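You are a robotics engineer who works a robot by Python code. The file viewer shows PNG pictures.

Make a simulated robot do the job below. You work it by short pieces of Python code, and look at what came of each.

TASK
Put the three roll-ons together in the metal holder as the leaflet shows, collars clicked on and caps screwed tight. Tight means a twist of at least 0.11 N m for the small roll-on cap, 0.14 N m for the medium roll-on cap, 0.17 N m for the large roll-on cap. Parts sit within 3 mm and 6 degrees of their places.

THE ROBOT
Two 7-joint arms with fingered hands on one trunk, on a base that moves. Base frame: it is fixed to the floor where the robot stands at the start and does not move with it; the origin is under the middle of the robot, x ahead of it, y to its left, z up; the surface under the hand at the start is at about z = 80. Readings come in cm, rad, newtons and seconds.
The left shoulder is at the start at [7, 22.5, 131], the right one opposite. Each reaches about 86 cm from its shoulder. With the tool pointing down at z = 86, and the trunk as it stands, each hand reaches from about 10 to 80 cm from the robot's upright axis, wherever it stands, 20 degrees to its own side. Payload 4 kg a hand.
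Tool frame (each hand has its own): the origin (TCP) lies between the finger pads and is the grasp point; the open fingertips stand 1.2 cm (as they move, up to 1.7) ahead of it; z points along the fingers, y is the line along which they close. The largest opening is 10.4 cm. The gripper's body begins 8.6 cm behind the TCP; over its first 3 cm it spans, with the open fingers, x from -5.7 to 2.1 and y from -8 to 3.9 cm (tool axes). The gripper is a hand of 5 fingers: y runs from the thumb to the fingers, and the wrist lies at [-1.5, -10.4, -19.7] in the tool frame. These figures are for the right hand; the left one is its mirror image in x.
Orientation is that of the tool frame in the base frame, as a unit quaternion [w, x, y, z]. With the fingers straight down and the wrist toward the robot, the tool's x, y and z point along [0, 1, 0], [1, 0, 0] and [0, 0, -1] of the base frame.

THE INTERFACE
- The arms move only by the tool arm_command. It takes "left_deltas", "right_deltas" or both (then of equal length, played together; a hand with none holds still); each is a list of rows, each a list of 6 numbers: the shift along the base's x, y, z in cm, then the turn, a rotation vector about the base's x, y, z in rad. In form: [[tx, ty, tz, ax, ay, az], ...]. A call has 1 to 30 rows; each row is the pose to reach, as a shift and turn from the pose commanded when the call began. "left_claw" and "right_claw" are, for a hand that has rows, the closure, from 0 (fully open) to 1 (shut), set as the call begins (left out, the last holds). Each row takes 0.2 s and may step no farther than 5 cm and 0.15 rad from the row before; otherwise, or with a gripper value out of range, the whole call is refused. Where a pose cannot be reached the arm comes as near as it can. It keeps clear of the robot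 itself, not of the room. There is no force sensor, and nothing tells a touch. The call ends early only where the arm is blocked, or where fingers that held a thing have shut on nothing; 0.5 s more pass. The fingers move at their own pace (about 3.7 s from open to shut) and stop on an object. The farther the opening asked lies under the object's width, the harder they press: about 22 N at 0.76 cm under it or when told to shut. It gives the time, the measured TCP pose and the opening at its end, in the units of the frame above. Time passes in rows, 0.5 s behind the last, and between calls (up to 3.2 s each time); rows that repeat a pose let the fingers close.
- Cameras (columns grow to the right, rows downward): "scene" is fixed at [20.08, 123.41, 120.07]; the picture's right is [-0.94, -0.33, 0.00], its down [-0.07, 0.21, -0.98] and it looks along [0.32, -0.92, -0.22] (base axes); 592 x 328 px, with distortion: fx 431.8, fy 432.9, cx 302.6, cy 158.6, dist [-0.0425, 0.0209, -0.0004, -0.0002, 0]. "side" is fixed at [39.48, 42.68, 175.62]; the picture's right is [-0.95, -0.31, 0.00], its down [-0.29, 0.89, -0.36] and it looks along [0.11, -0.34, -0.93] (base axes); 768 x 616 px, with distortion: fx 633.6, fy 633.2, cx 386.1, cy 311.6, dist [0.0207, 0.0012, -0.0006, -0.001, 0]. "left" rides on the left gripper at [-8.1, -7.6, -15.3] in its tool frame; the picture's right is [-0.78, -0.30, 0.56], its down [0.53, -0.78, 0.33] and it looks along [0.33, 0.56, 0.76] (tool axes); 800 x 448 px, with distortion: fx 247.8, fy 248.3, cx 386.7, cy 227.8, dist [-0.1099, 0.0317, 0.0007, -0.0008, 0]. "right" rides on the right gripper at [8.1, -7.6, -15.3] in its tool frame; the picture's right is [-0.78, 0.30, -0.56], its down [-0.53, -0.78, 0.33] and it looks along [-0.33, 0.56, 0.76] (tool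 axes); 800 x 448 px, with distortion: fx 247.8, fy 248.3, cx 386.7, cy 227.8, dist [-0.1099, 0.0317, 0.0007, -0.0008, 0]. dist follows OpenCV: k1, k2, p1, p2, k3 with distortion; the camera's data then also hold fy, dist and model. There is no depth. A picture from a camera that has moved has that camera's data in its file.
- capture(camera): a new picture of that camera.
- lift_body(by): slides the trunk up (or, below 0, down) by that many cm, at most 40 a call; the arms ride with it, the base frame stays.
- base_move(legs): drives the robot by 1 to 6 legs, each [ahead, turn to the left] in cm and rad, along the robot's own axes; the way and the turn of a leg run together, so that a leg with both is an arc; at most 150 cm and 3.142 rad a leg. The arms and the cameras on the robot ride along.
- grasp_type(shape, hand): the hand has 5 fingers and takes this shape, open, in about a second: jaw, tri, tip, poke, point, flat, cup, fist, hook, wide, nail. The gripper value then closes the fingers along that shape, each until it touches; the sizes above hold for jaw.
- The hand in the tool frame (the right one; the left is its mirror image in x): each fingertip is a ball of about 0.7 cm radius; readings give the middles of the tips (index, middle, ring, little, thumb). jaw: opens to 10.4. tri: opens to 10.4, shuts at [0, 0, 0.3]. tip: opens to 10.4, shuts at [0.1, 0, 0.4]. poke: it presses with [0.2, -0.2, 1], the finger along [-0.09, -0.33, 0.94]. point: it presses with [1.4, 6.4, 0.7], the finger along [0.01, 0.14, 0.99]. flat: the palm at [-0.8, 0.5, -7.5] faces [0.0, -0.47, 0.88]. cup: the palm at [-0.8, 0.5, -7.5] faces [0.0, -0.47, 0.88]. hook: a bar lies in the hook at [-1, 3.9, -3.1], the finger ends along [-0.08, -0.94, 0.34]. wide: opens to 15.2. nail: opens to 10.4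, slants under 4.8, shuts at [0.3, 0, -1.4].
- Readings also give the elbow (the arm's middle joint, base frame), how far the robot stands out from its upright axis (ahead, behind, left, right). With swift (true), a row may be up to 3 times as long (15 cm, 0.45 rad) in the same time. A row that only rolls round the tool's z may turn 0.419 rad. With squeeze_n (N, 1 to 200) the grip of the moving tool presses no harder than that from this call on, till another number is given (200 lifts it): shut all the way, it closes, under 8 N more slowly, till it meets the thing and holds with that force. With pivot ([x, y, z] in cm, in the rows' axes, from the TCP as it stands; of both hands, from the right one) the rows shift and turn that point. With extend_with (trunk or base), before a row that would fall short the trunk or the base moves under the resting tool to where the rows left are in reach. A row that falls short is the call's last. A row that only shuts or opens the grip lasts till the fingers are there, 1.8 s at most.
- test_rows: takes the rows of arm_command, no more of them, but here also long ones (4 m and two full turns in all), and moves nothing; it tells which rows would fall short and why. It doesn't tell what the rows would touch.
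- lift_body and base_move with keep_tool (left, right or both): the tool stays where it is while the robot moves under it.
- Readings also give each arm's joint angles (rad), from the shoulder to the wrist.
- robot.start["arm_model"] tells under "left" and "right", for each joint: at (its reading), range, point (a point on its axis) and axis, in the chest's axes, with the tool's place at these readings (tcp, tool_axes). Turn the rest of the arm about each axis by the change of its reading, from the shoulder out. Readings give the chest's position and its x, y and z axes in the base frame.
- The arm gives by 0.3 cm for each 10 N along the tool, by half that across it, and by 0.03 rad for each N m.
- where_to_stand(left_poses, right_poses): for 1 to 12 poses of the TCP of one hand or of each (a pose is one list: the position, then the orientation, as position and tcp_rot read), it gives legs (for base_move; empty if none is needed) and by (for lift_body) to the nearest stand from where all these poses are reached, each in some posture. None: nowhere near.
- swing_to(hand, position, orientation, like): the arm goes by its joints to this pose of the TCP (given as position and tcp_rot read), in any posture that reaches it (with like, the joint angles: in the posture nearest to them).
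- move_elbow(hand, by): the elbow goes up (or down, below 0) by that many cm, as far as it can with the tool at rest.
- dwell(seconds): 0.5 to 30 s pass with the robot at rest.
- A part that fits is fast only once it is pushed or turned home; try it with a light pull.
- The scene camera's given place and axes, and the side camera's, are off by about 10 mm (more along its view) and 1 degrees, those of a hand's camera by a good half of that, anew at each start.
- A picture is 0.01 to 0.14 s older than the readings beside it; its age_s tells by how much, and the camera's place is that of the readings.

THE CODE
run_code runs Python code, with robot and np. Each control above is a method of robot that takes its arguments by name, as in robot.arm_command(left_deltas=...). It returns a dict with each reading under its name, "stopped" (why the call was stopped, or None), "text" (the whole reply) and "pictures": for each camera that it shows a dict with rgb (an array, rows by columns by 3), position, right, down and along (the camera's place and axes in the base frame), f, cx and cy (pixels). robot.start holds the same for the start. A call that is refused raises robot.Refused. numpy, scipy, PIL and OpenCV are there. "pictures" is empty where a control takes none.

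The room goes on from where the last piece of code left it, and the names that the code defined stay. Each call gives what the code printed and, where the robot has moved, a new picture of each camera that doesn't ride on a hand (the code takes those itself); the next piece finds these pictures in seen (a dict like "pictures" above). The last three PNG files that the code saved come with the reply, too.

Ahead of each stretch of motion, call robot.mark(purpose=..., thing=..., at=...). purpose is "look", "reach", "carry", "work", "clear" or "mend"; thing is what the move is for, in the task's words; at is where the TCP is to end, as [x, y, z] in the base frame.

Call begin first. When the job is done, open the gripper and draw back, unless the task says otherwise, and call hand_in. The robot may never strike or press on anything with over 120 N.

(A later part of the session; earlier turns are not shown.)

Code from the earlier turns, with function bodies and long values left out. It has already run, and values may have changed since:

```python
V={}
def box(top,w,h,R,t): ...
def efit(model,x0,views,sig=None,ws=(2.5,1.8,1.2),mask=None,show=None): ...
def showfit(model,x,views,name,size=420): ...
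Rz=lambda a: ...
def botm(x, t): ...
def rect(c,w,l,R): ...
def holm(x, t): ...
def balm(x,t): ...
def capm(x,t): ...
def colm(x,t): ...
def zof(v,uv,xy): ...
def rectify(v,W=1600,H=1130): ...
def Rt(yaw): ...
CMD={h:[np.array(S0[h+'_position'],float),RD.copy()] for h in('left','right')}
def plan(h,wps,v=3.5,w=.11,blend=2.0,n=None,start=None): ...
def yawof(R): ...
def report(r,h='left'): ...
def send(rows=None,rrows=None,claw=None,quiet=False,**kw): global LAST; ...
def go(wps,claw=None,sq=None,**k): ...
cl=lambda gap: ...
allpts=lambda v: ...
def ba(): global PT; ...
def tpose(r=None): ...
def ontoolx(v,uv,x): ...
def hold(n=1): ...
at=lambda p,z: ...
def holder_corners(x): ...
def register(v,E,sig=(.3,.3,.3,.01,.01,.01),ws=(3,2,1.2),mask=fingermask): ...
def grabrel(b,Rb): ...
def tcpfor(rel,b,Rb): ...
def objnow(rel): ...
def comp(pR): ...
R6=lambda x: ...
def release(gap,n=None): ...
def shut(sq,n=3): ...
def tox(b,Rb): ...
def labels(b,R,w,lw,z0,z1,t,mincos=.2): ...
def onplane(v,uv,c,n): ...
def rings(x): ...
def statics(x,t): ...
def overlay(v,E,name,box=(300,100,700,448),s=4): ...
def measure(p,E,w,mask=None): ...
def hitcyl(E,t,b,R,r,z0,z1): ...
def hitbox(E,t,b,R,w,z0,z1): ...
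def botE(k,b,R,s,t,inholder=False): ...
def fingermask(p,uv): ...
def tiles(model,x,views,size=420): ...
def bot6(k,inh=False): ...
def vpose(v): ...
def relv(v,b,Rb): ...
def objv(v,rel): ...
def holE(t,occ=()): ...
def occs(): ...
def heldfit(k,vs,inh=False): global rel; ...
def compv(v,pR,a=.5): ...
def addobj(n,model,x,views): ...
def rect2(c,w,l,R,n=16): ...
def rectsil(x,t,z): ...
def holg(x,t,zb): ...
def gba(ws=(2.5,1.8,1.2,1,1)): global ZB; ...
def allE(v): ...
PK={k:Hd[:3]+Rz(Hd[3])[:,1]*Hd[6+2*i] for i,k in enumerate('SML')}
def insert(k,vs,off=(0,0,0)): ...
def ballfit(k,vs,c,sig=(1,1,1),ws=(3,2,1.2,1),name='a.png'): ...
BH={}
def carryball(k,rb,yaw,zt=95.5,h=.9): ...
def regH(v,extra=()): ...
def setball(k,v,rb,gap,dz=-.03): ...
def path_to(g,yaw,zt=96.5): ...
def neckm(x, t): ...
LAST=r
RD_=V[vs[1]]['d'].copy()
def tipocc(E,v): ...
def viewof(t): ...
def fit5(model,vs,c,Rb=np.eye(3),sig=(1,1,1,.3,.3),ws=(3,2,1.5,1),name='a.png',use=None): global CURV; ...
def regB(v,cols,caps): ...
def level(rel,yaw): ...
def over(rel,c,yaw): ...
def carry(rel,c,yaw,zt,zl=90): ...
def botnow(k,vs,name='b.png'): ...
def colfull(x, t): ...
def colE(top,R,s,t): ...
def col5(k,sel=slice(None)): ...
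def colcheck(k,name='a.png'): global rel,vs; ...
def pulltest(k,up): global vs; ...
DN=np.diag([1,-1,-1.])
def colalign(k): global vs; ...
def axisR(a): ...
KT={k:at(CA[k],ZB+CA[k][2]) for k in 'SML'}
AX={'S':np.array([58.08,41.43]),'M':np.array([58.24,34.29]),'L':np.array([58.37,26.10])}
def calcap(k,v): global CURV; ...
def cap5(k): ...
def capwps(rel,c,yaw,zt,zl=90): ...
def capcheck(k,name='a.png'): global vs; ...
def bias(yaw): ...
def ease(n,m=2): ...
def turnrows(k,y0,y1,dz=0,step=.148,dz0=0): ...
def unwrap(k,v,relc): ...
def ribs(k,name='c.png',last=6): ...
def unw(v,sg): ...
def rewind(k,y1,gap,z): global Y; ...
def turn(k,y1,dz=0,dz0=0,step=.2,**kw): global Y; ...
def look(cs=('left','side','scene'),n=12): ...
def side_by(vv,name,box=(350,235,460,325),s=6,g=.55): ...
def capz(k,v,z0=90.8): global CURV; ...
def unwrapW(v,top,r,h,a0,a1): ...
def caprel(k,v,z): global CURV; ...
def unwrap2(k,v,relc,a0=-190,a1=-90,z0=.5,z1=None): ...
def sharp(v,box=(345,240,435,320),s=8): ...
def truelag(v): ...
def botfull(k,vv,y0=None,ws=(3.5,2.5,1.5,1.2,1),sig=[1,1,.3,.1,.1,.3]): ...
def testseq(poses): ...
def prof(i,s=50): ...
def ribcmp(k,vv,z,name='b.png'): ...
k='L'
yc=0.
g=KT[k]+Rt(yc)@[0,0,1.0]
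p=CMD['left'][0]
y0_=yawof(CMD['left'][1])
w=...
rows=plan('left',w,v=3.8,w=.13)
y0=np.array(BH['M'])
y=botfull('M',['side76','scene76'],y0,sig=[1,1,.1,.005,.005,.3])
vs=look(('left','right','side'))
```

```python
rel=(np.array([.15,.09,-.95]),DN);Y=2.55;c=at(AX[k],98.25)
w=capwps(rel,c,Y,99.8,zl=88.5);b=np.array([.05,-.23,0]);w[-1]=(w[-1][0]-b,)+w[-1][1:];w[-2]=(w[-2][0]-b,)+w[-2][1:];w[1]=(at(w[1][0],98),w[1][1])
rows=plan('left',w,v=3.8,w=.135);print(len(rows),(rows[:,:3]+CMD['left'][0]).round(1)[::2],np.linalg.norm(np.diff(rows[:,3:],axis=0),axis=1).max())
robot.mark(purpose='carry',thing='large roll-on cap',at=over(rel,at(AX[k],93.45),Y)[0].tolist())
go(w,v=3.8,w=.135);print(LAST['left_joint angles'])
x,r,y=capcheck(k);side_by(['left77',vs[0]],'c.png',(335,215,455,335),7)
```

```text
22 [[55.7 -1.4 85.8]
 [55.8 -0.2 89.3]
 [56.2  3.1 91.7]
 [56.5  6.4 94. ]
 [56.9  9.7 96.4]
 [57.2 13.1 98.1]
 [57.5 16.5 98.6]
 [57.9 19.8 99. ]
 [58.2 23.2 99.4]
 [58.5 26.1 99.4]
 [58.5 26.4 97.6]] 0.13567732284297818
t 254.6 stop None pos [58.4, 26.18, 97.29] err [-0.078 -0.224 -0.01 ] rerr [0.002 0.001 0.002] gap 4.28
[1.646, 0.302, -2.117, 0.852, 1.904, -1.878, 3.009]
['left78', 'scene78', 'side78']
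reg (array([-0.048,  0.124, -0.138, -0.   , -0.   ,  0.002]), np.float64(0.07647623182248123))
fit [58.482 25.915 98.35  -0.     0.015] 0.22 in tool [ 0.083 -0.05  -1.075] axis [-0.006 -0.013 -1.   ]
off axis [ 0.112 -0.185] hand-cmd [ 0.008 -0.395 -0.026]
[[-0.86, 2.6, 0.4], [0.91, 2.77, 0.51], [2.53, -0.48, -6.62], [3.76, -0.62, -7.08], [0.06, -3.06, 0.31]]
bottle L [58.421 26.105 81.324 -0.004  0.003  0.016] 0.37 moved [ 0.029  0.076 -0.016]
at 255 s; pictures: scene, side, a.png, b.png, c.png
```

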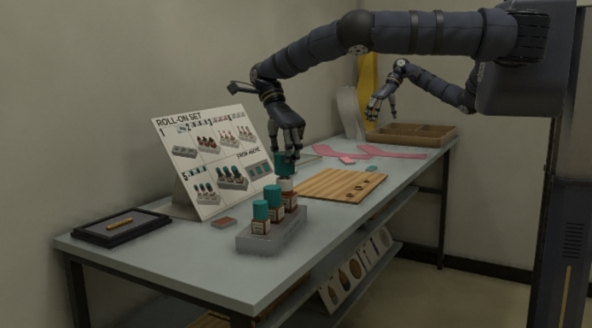

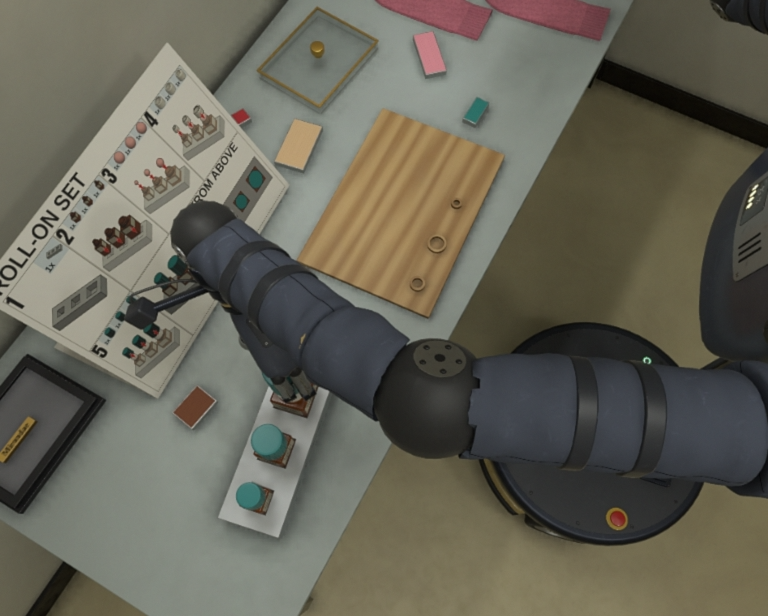

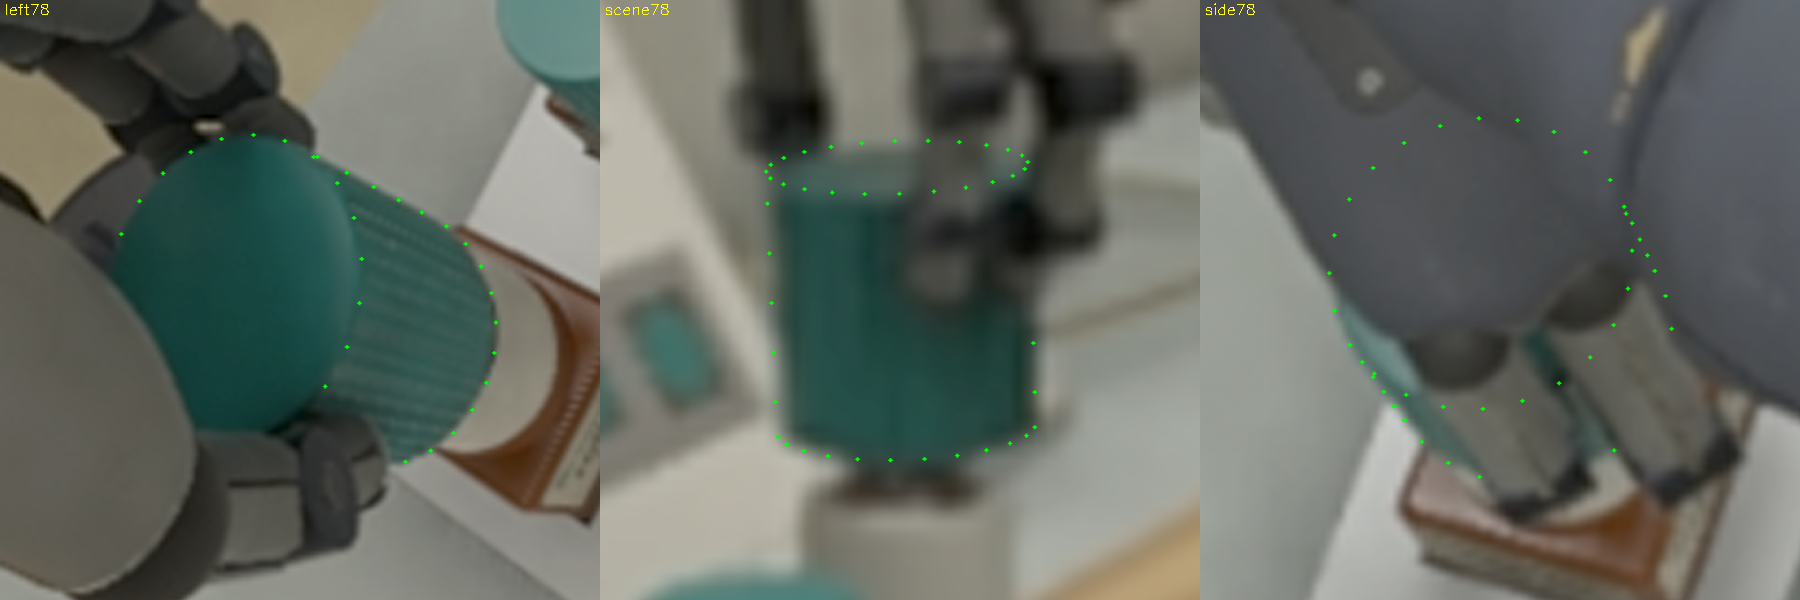

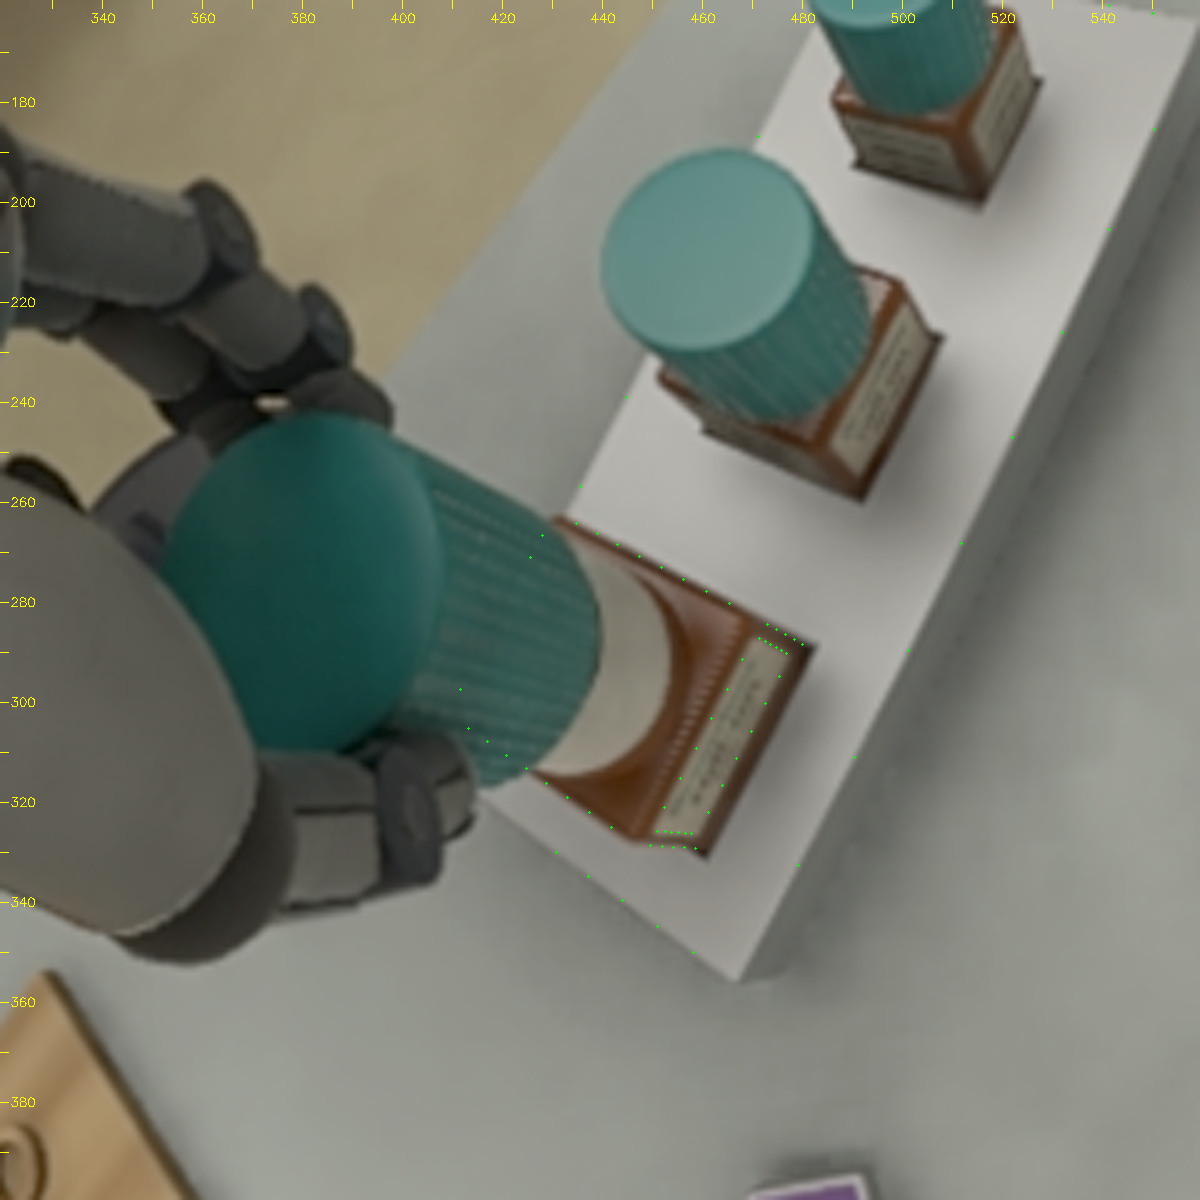

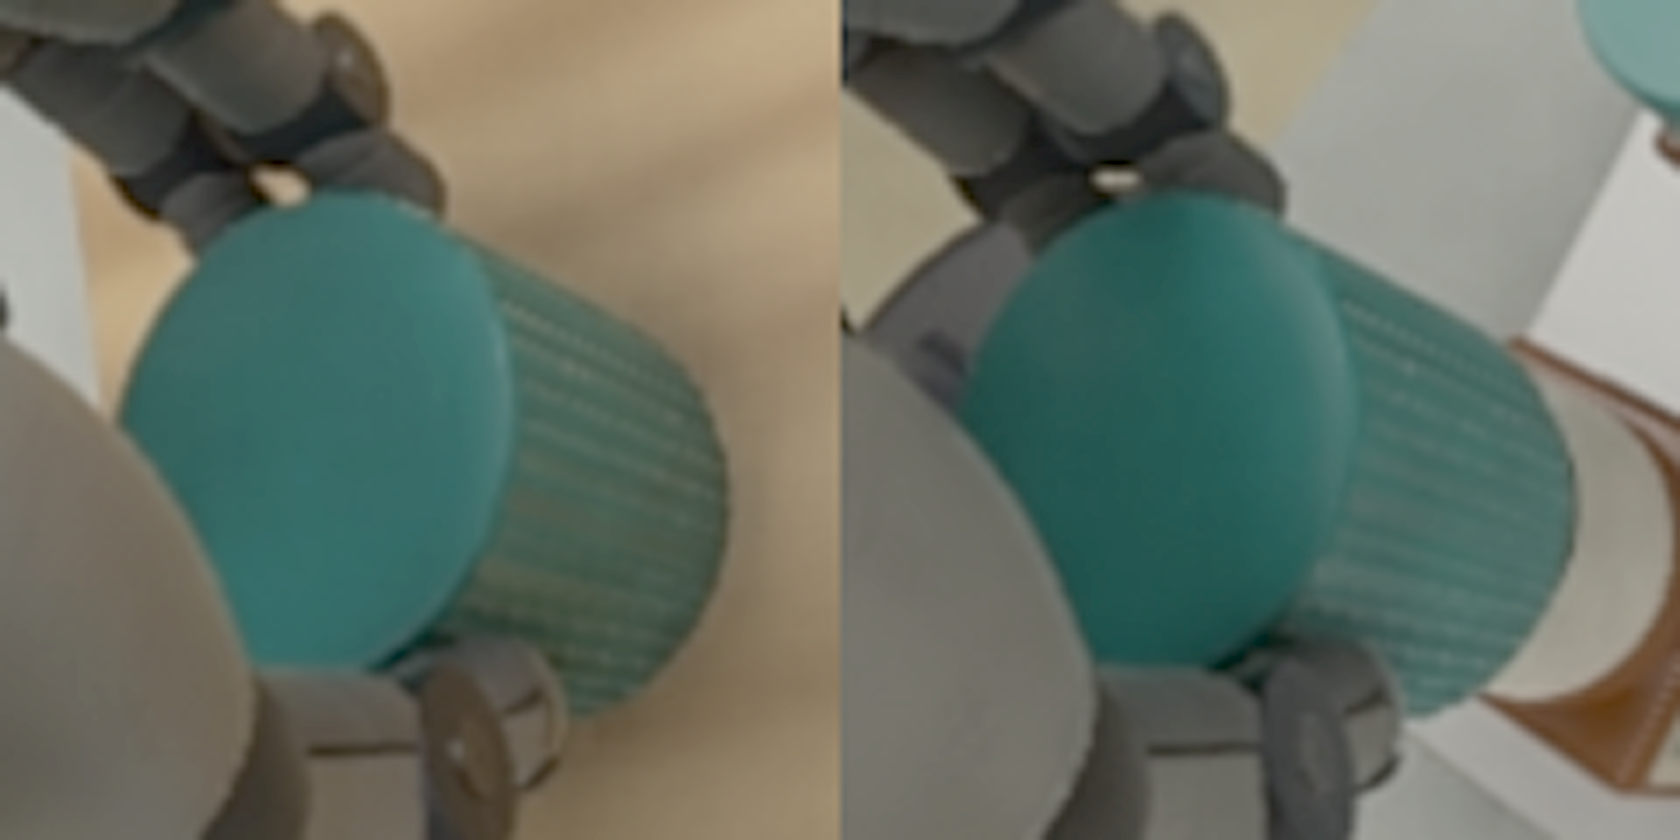

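```python
rel=(np.array([.09,.06,-1.0]),DN);Y=2.52;c=(58.39,26.11)
w1=compv(vs[0],over(rel,at(c,97.6),Y),.9);w2=compv(vs[0],over(rel,at(c,93.45),Y),.8)
go([(*w1,.35),(*w2,.65)],blend=1)
x,r,y=capcheck(k);print(capz(k,vs[1],93.45),truelag(vs[0]),LAST['left_joint angles'])
side_by(['left78',vs[0]],'c.png',(335,215,455,335),7)
```

```text
t 256.9 stop None pos [58.45, 26.4, 92.53] err [-0.035 -0.064  0.06 ] rerr [ 0.001 -0.002  0.004] gap 4.28
['left79', 'scene79', 'side79']
reg (array([-0.093,  0.182, -0.014, -0.   , -0.   ,  0.003]), np.float64(0.07188053186971667))
fit [58.437 26.056 93.639  0.009 -0.034] 0.27 in tool [ 0.128  0.019 -1.097] axis [ 0.028  0.021 -0.999]
off axis [ 0.067 -0.044] hand-cmd [ 0.042 -0.318  0.072]
[[-0.92, 2.6, 0.47], [0.91, 2.77, 0.51], [2.53, -0.48, -6.62], [3.76, -0.62, -7.08], [0.06, -3.06, 0.31]]
bottle L [58.444 26.078 81.324 -0.004  0.004 -0.001] 0.36 moved [ 0.052  0.049 -0.033]
(array([58.422, 93.548]), 0.22) [-5.1 -0.1  4.2] [1.553, 0.278, -2.114, 0.796, 1.854, -1.813, 2.976]
at 257 s; pictures: scene, side, a.png, b.png, c.png
```

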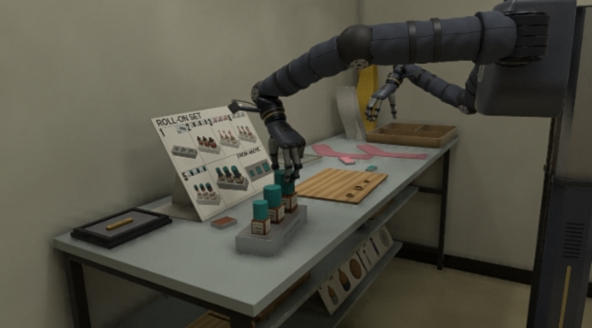

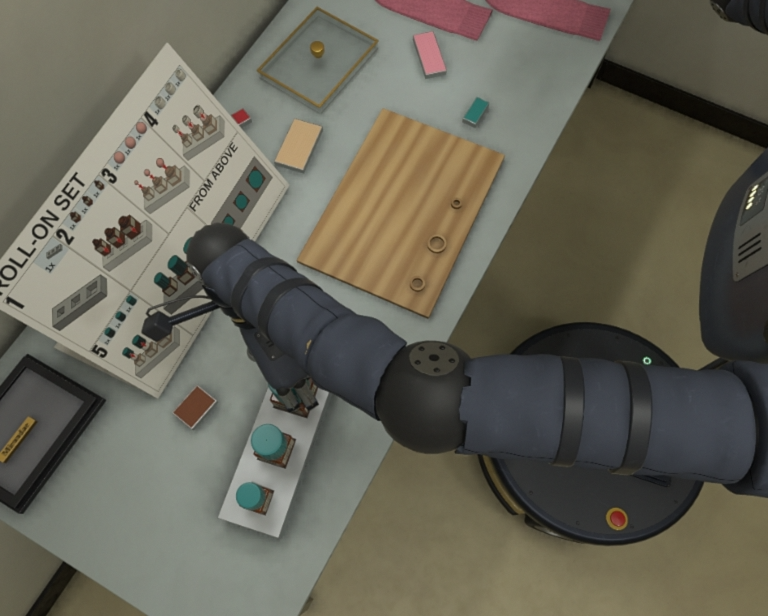

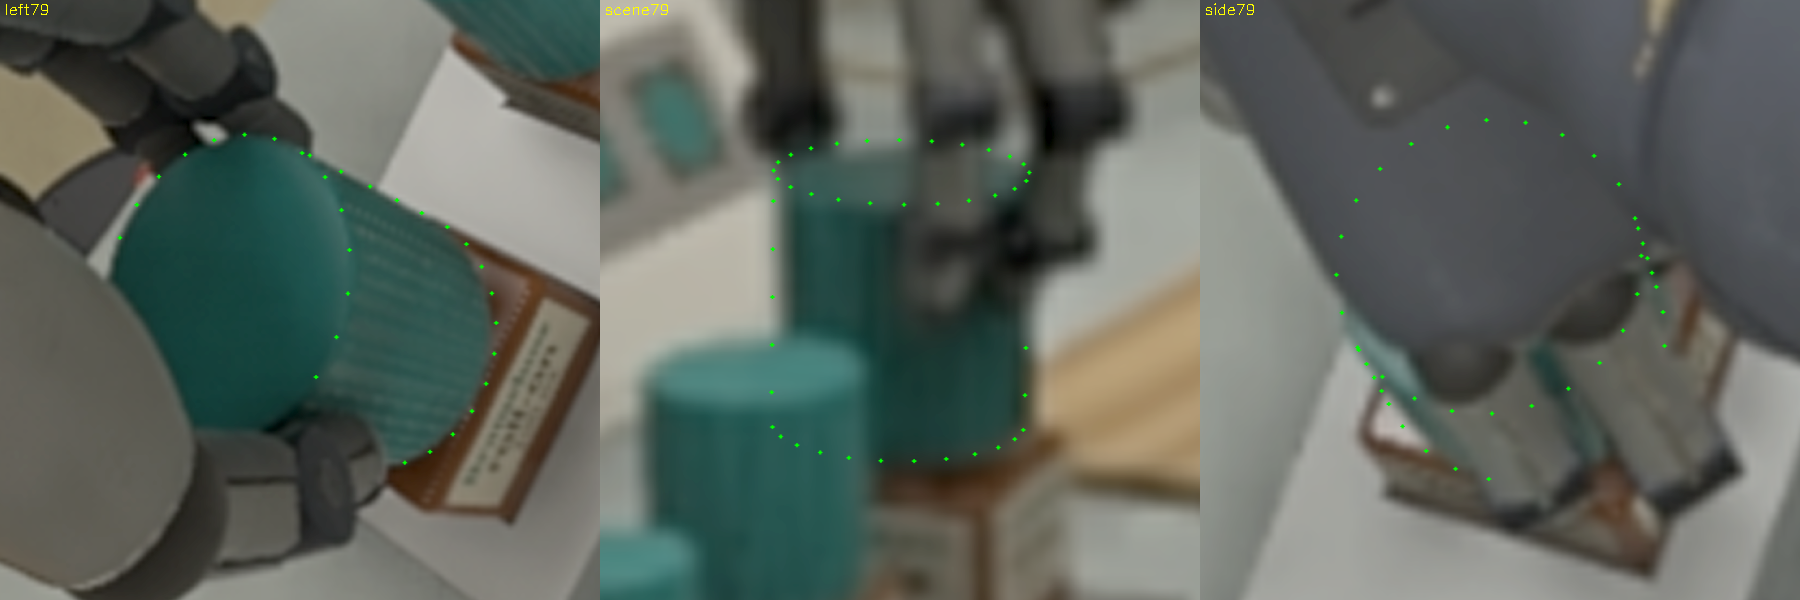

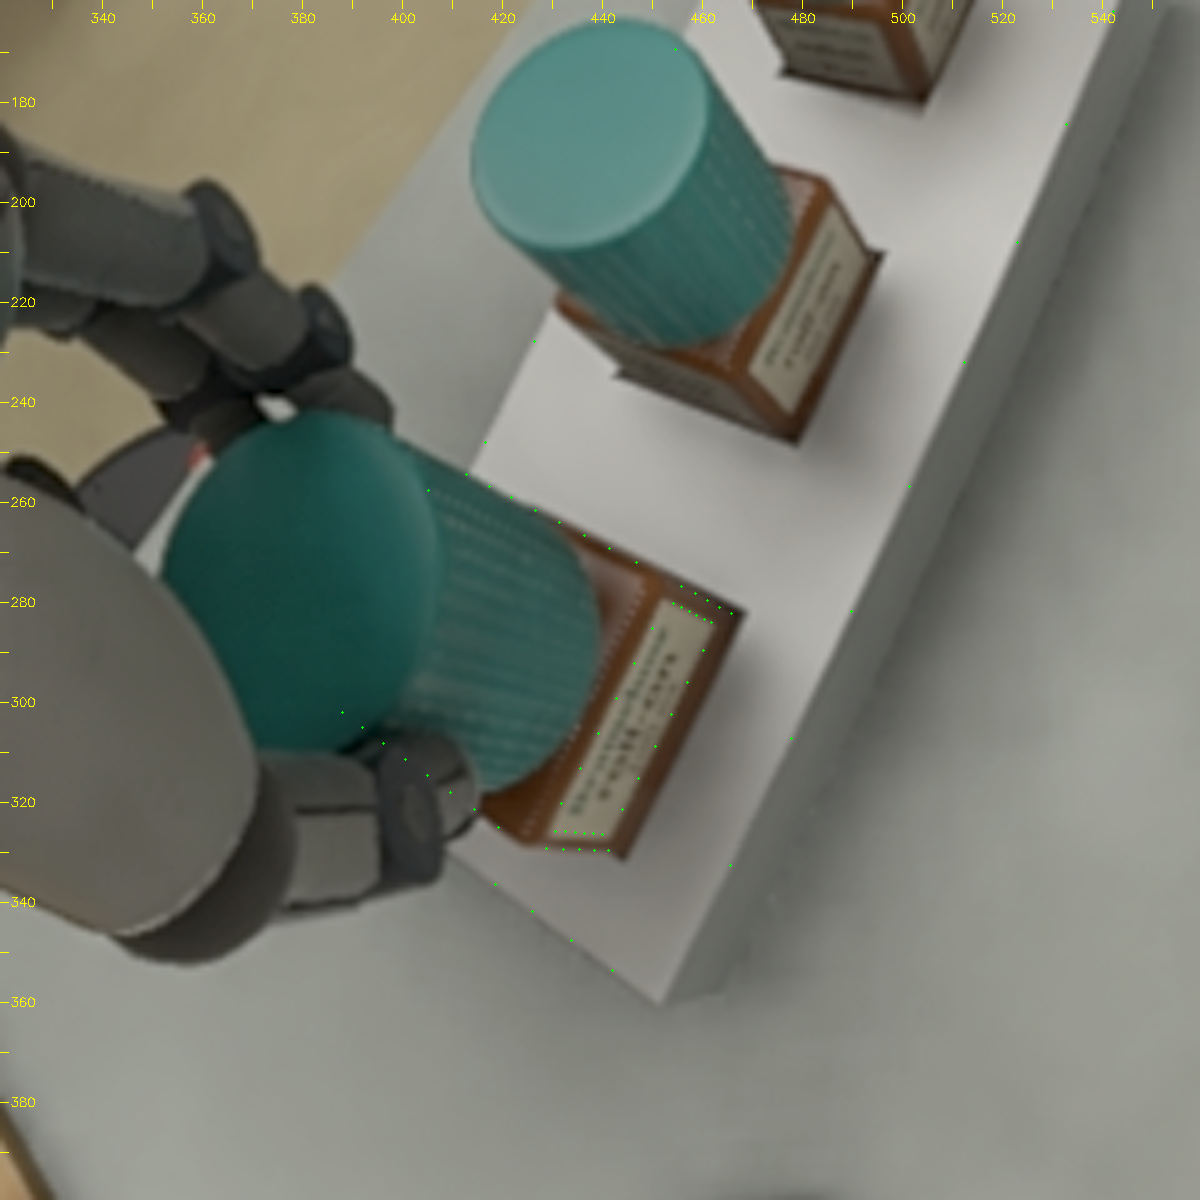

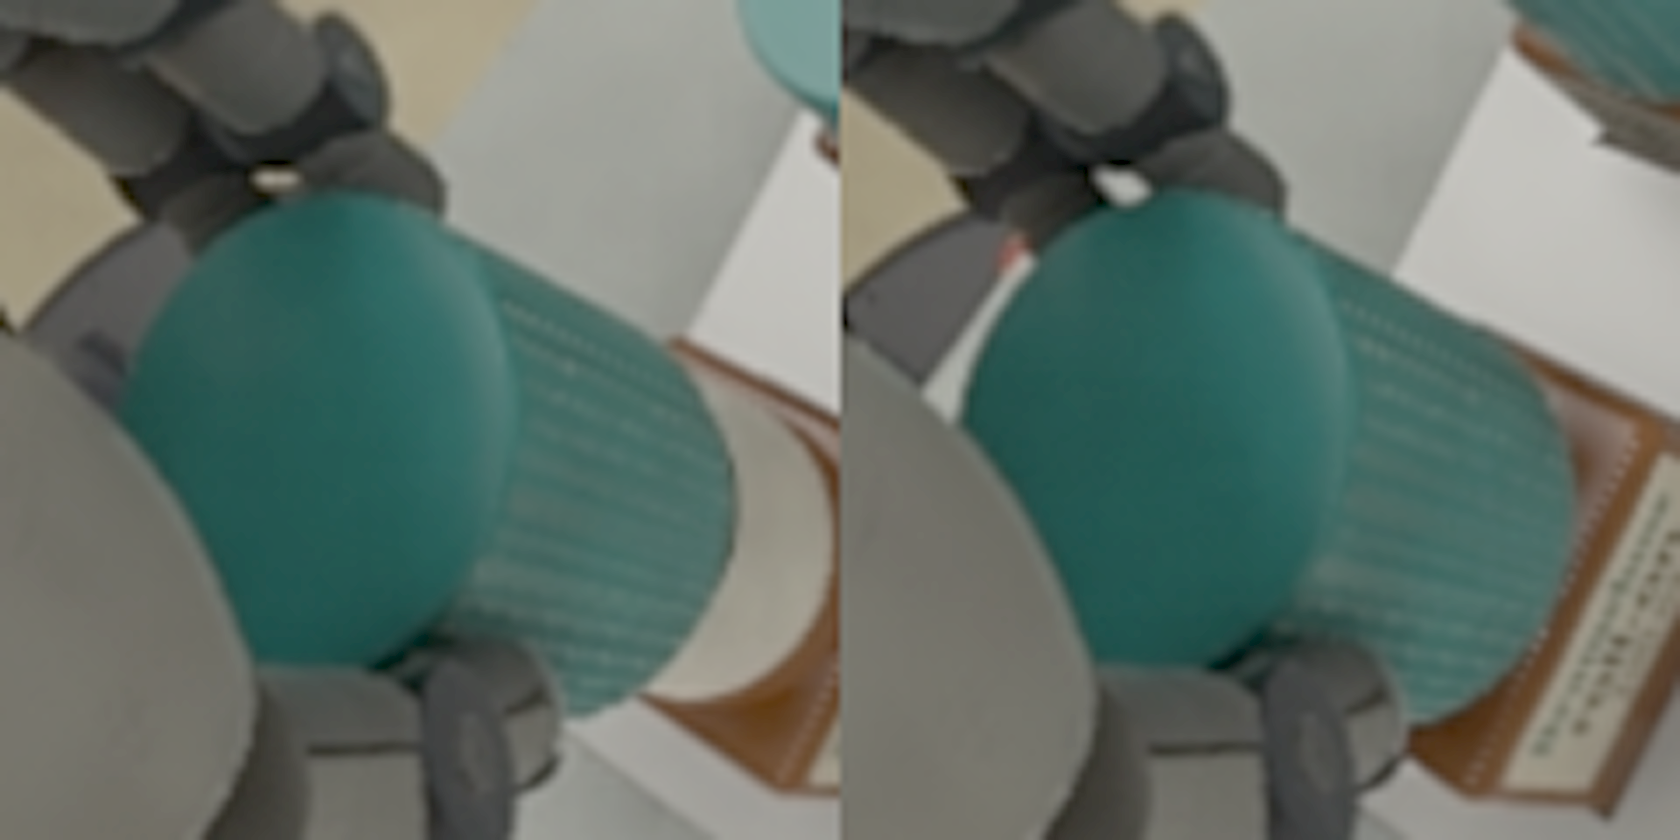

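```python
rel=(np.array([.09,.06,-1.05]),DN)
robot.mark(purpose='work',thing='large roll-on cap',at=at(PK[k],92.0).tolist())
print(len(turnrows(k,Y,-2.5,-.22,step=.22,dz0=-.12)))
turn(k,-2.5,dz=-.22,dz0=-.12,step=.22)
x,r,y=capcheck(k);print(capz(k,vs[1],93.3),truelag(vs[0]),LAST['left_joint angles'])
side_by(['left79',vs[0]],'c.png',(335,215,455,335),7)
```

```text
25
t 262.3 stop None pos [58.31, 26.28, 92.26] err [-0.059 -0.008  0.13 ] rerr [-0.003 -0.001  0.002] gap 4.2
['left80', 'scene80', 'side80']
reg (array([-0.177, -0.069, -0.084,  0.   , -0.002, -0.001]), np.float64(0.14060354931196706))
fit [58.386 25.915 93.279  0.011 -0.001] 0.15 in tool [ 0.132  0.105 -0.949] axis [ 0.014  0.01  -1.   ]
off axis [ 0.016 -0.185] hand-cmd [ 0.023 -0.211  0.199]
[[-0.92, 2.6, 0.47], [0.91, 2.77, 0.51], [2.53, -0.48, -6.62], [3.76, -0.62, -7.08], [-0.1, -3.09, 0.32]]
bottle L [58.425 25.953 81.324 -0.004  0.004  0.004] 0.14 moved [ 0.033 -0.076 -0.027]
(array([58.43, 93.28]), 0.17) [-7.8 -3.   0.8] [1.407, 0.407, -1.749, 0.553, 2.15, -1.785, -2.37]
at 262 s; pictures: scene, side, a.png, b.png, c.png
```

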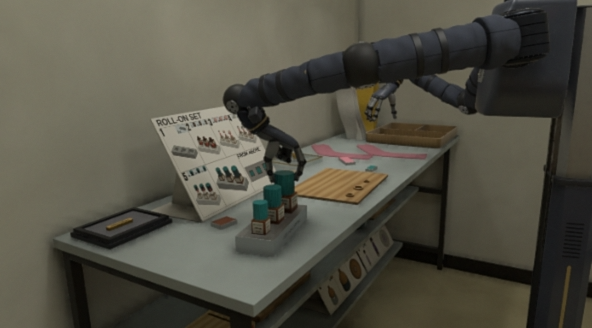

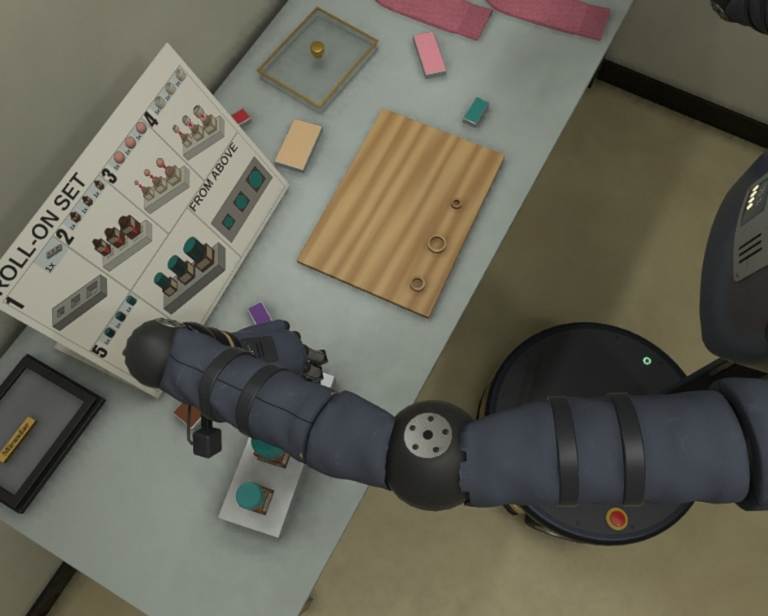

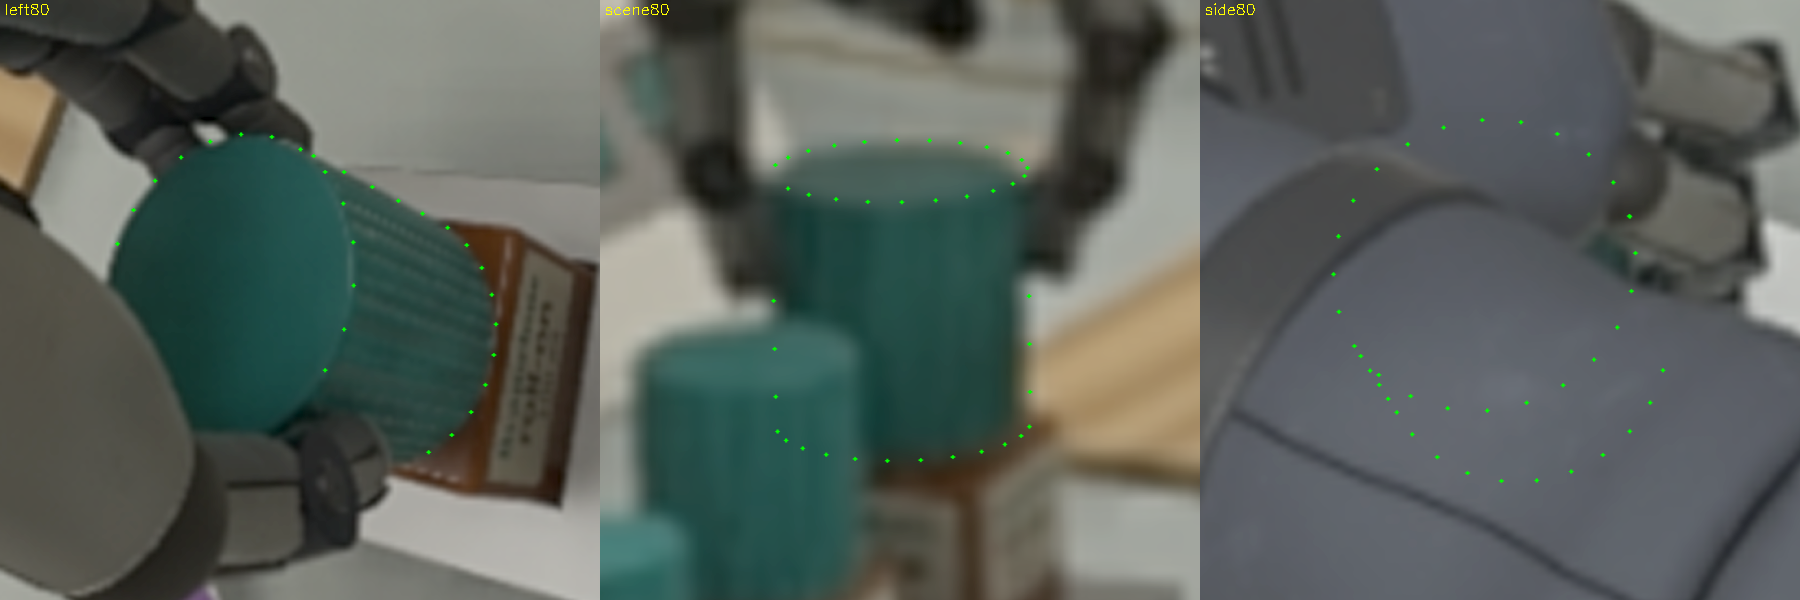

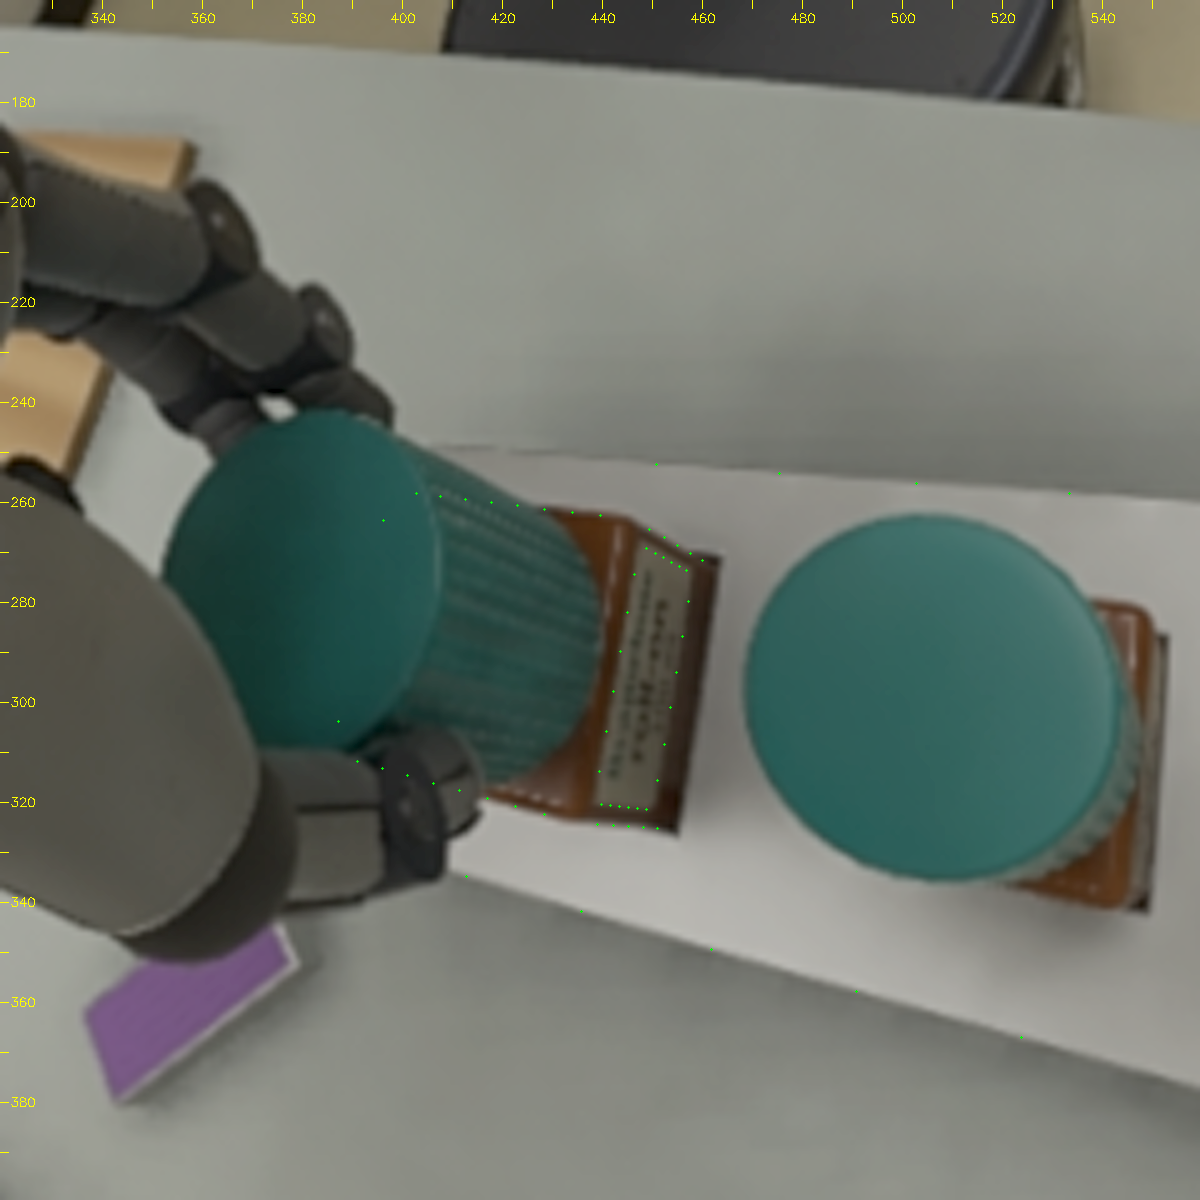

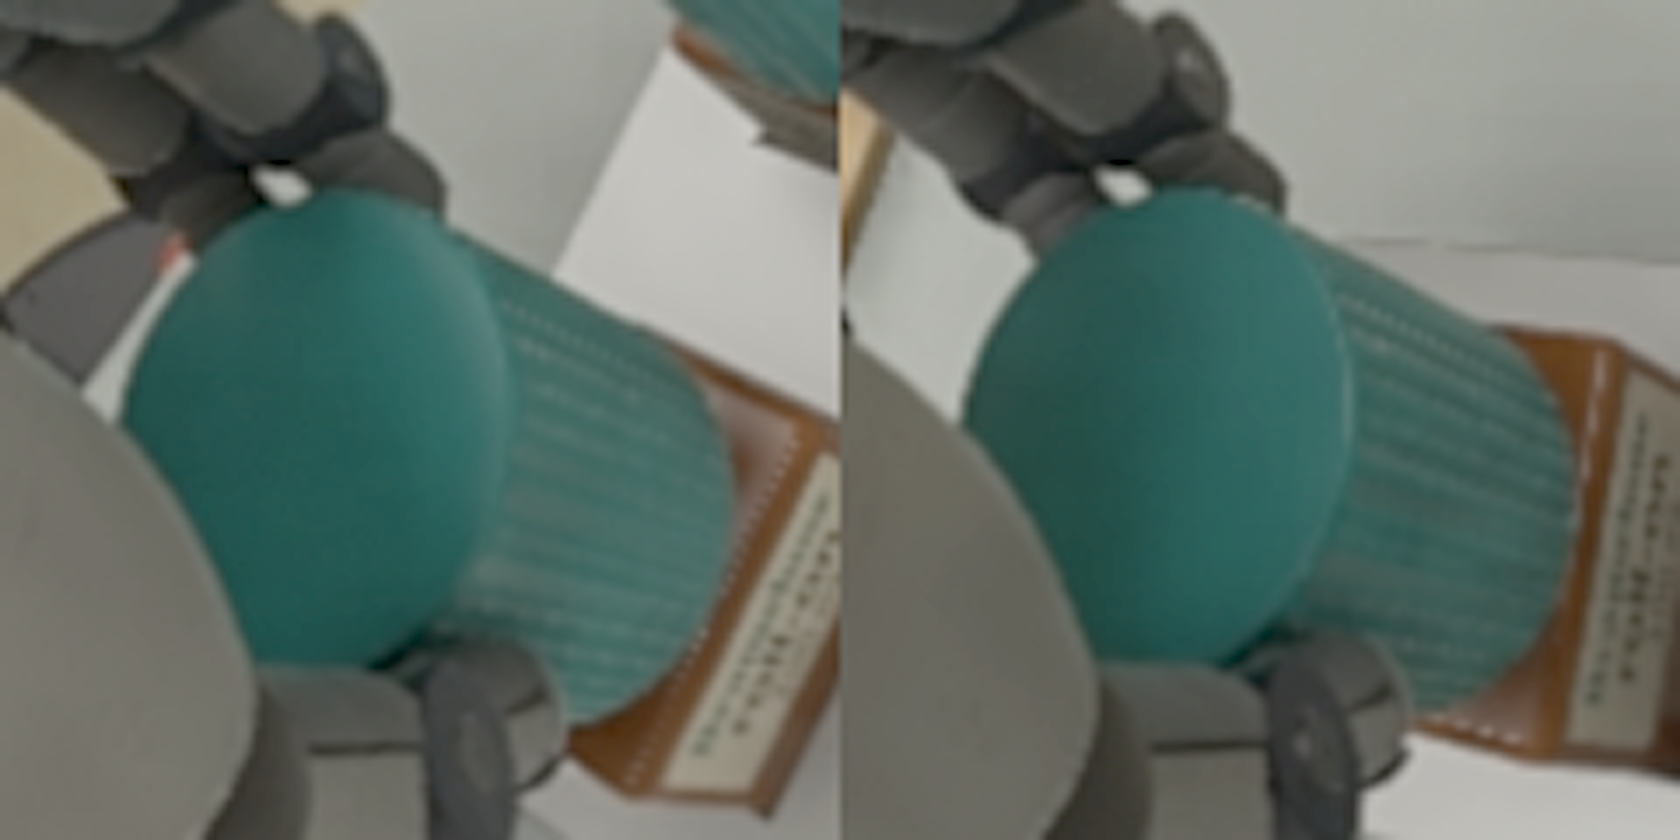

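```python
print(rewind(k,2.5,5.8,92.28));print(LAST['left_joint angles'])
x,r,y=capcheck(k);print(capz(k,vs[1],93.3))
```

```text
t 263.8 stop None pos [58.37, 26.21, 92.08] err [ 0.001 -0.078 -0.05 ] rerr [ 0.001  0.001 -0.003] gap 5.76
t 268.3 stop None pos [58.37, 26.16, 92.21] err [-0.092 -0.167 -0.07 ] rerr [0.001 0.003 0.002] gap 5.76
(False, array([58.462, 26.327, 92.28 ]))
[1.372, 0.33, -1.616, 0.81, 1.412, -2.002, 2.981]
['left81', 'scene81', 'side81']
reg (array([-0.016,  0.123, -0.088, -0.   ,  0.001,  0.003]), np.float64(0.07277918524492762))
fit [58.439 26.051 93.315 -0.001 -0.011] 0.17 in tool [-0.079  0.021 -1.083] axis [ 0.011  0.009 -1.   ]
off axis [ 0.069 -0.049] hand-cmd [-0.057 -0.357 -0.047]
[[-0.92, 3.56, 0.37], [0.87, 3.49, 0.44], [2.52, -0.71, -5.61], [3.69, -0.81, -6.23], [0.0, -3.73, 0.32]]
bottle L [58.477 26.062 81.324 -0.004  0.004 -0.004] 0.26 moved [ 0.085  0.033 -0.036]
(array([58.422, 93.253]), 0.29)
at 268 s; pictures: scene, side, a.png, b.png
```

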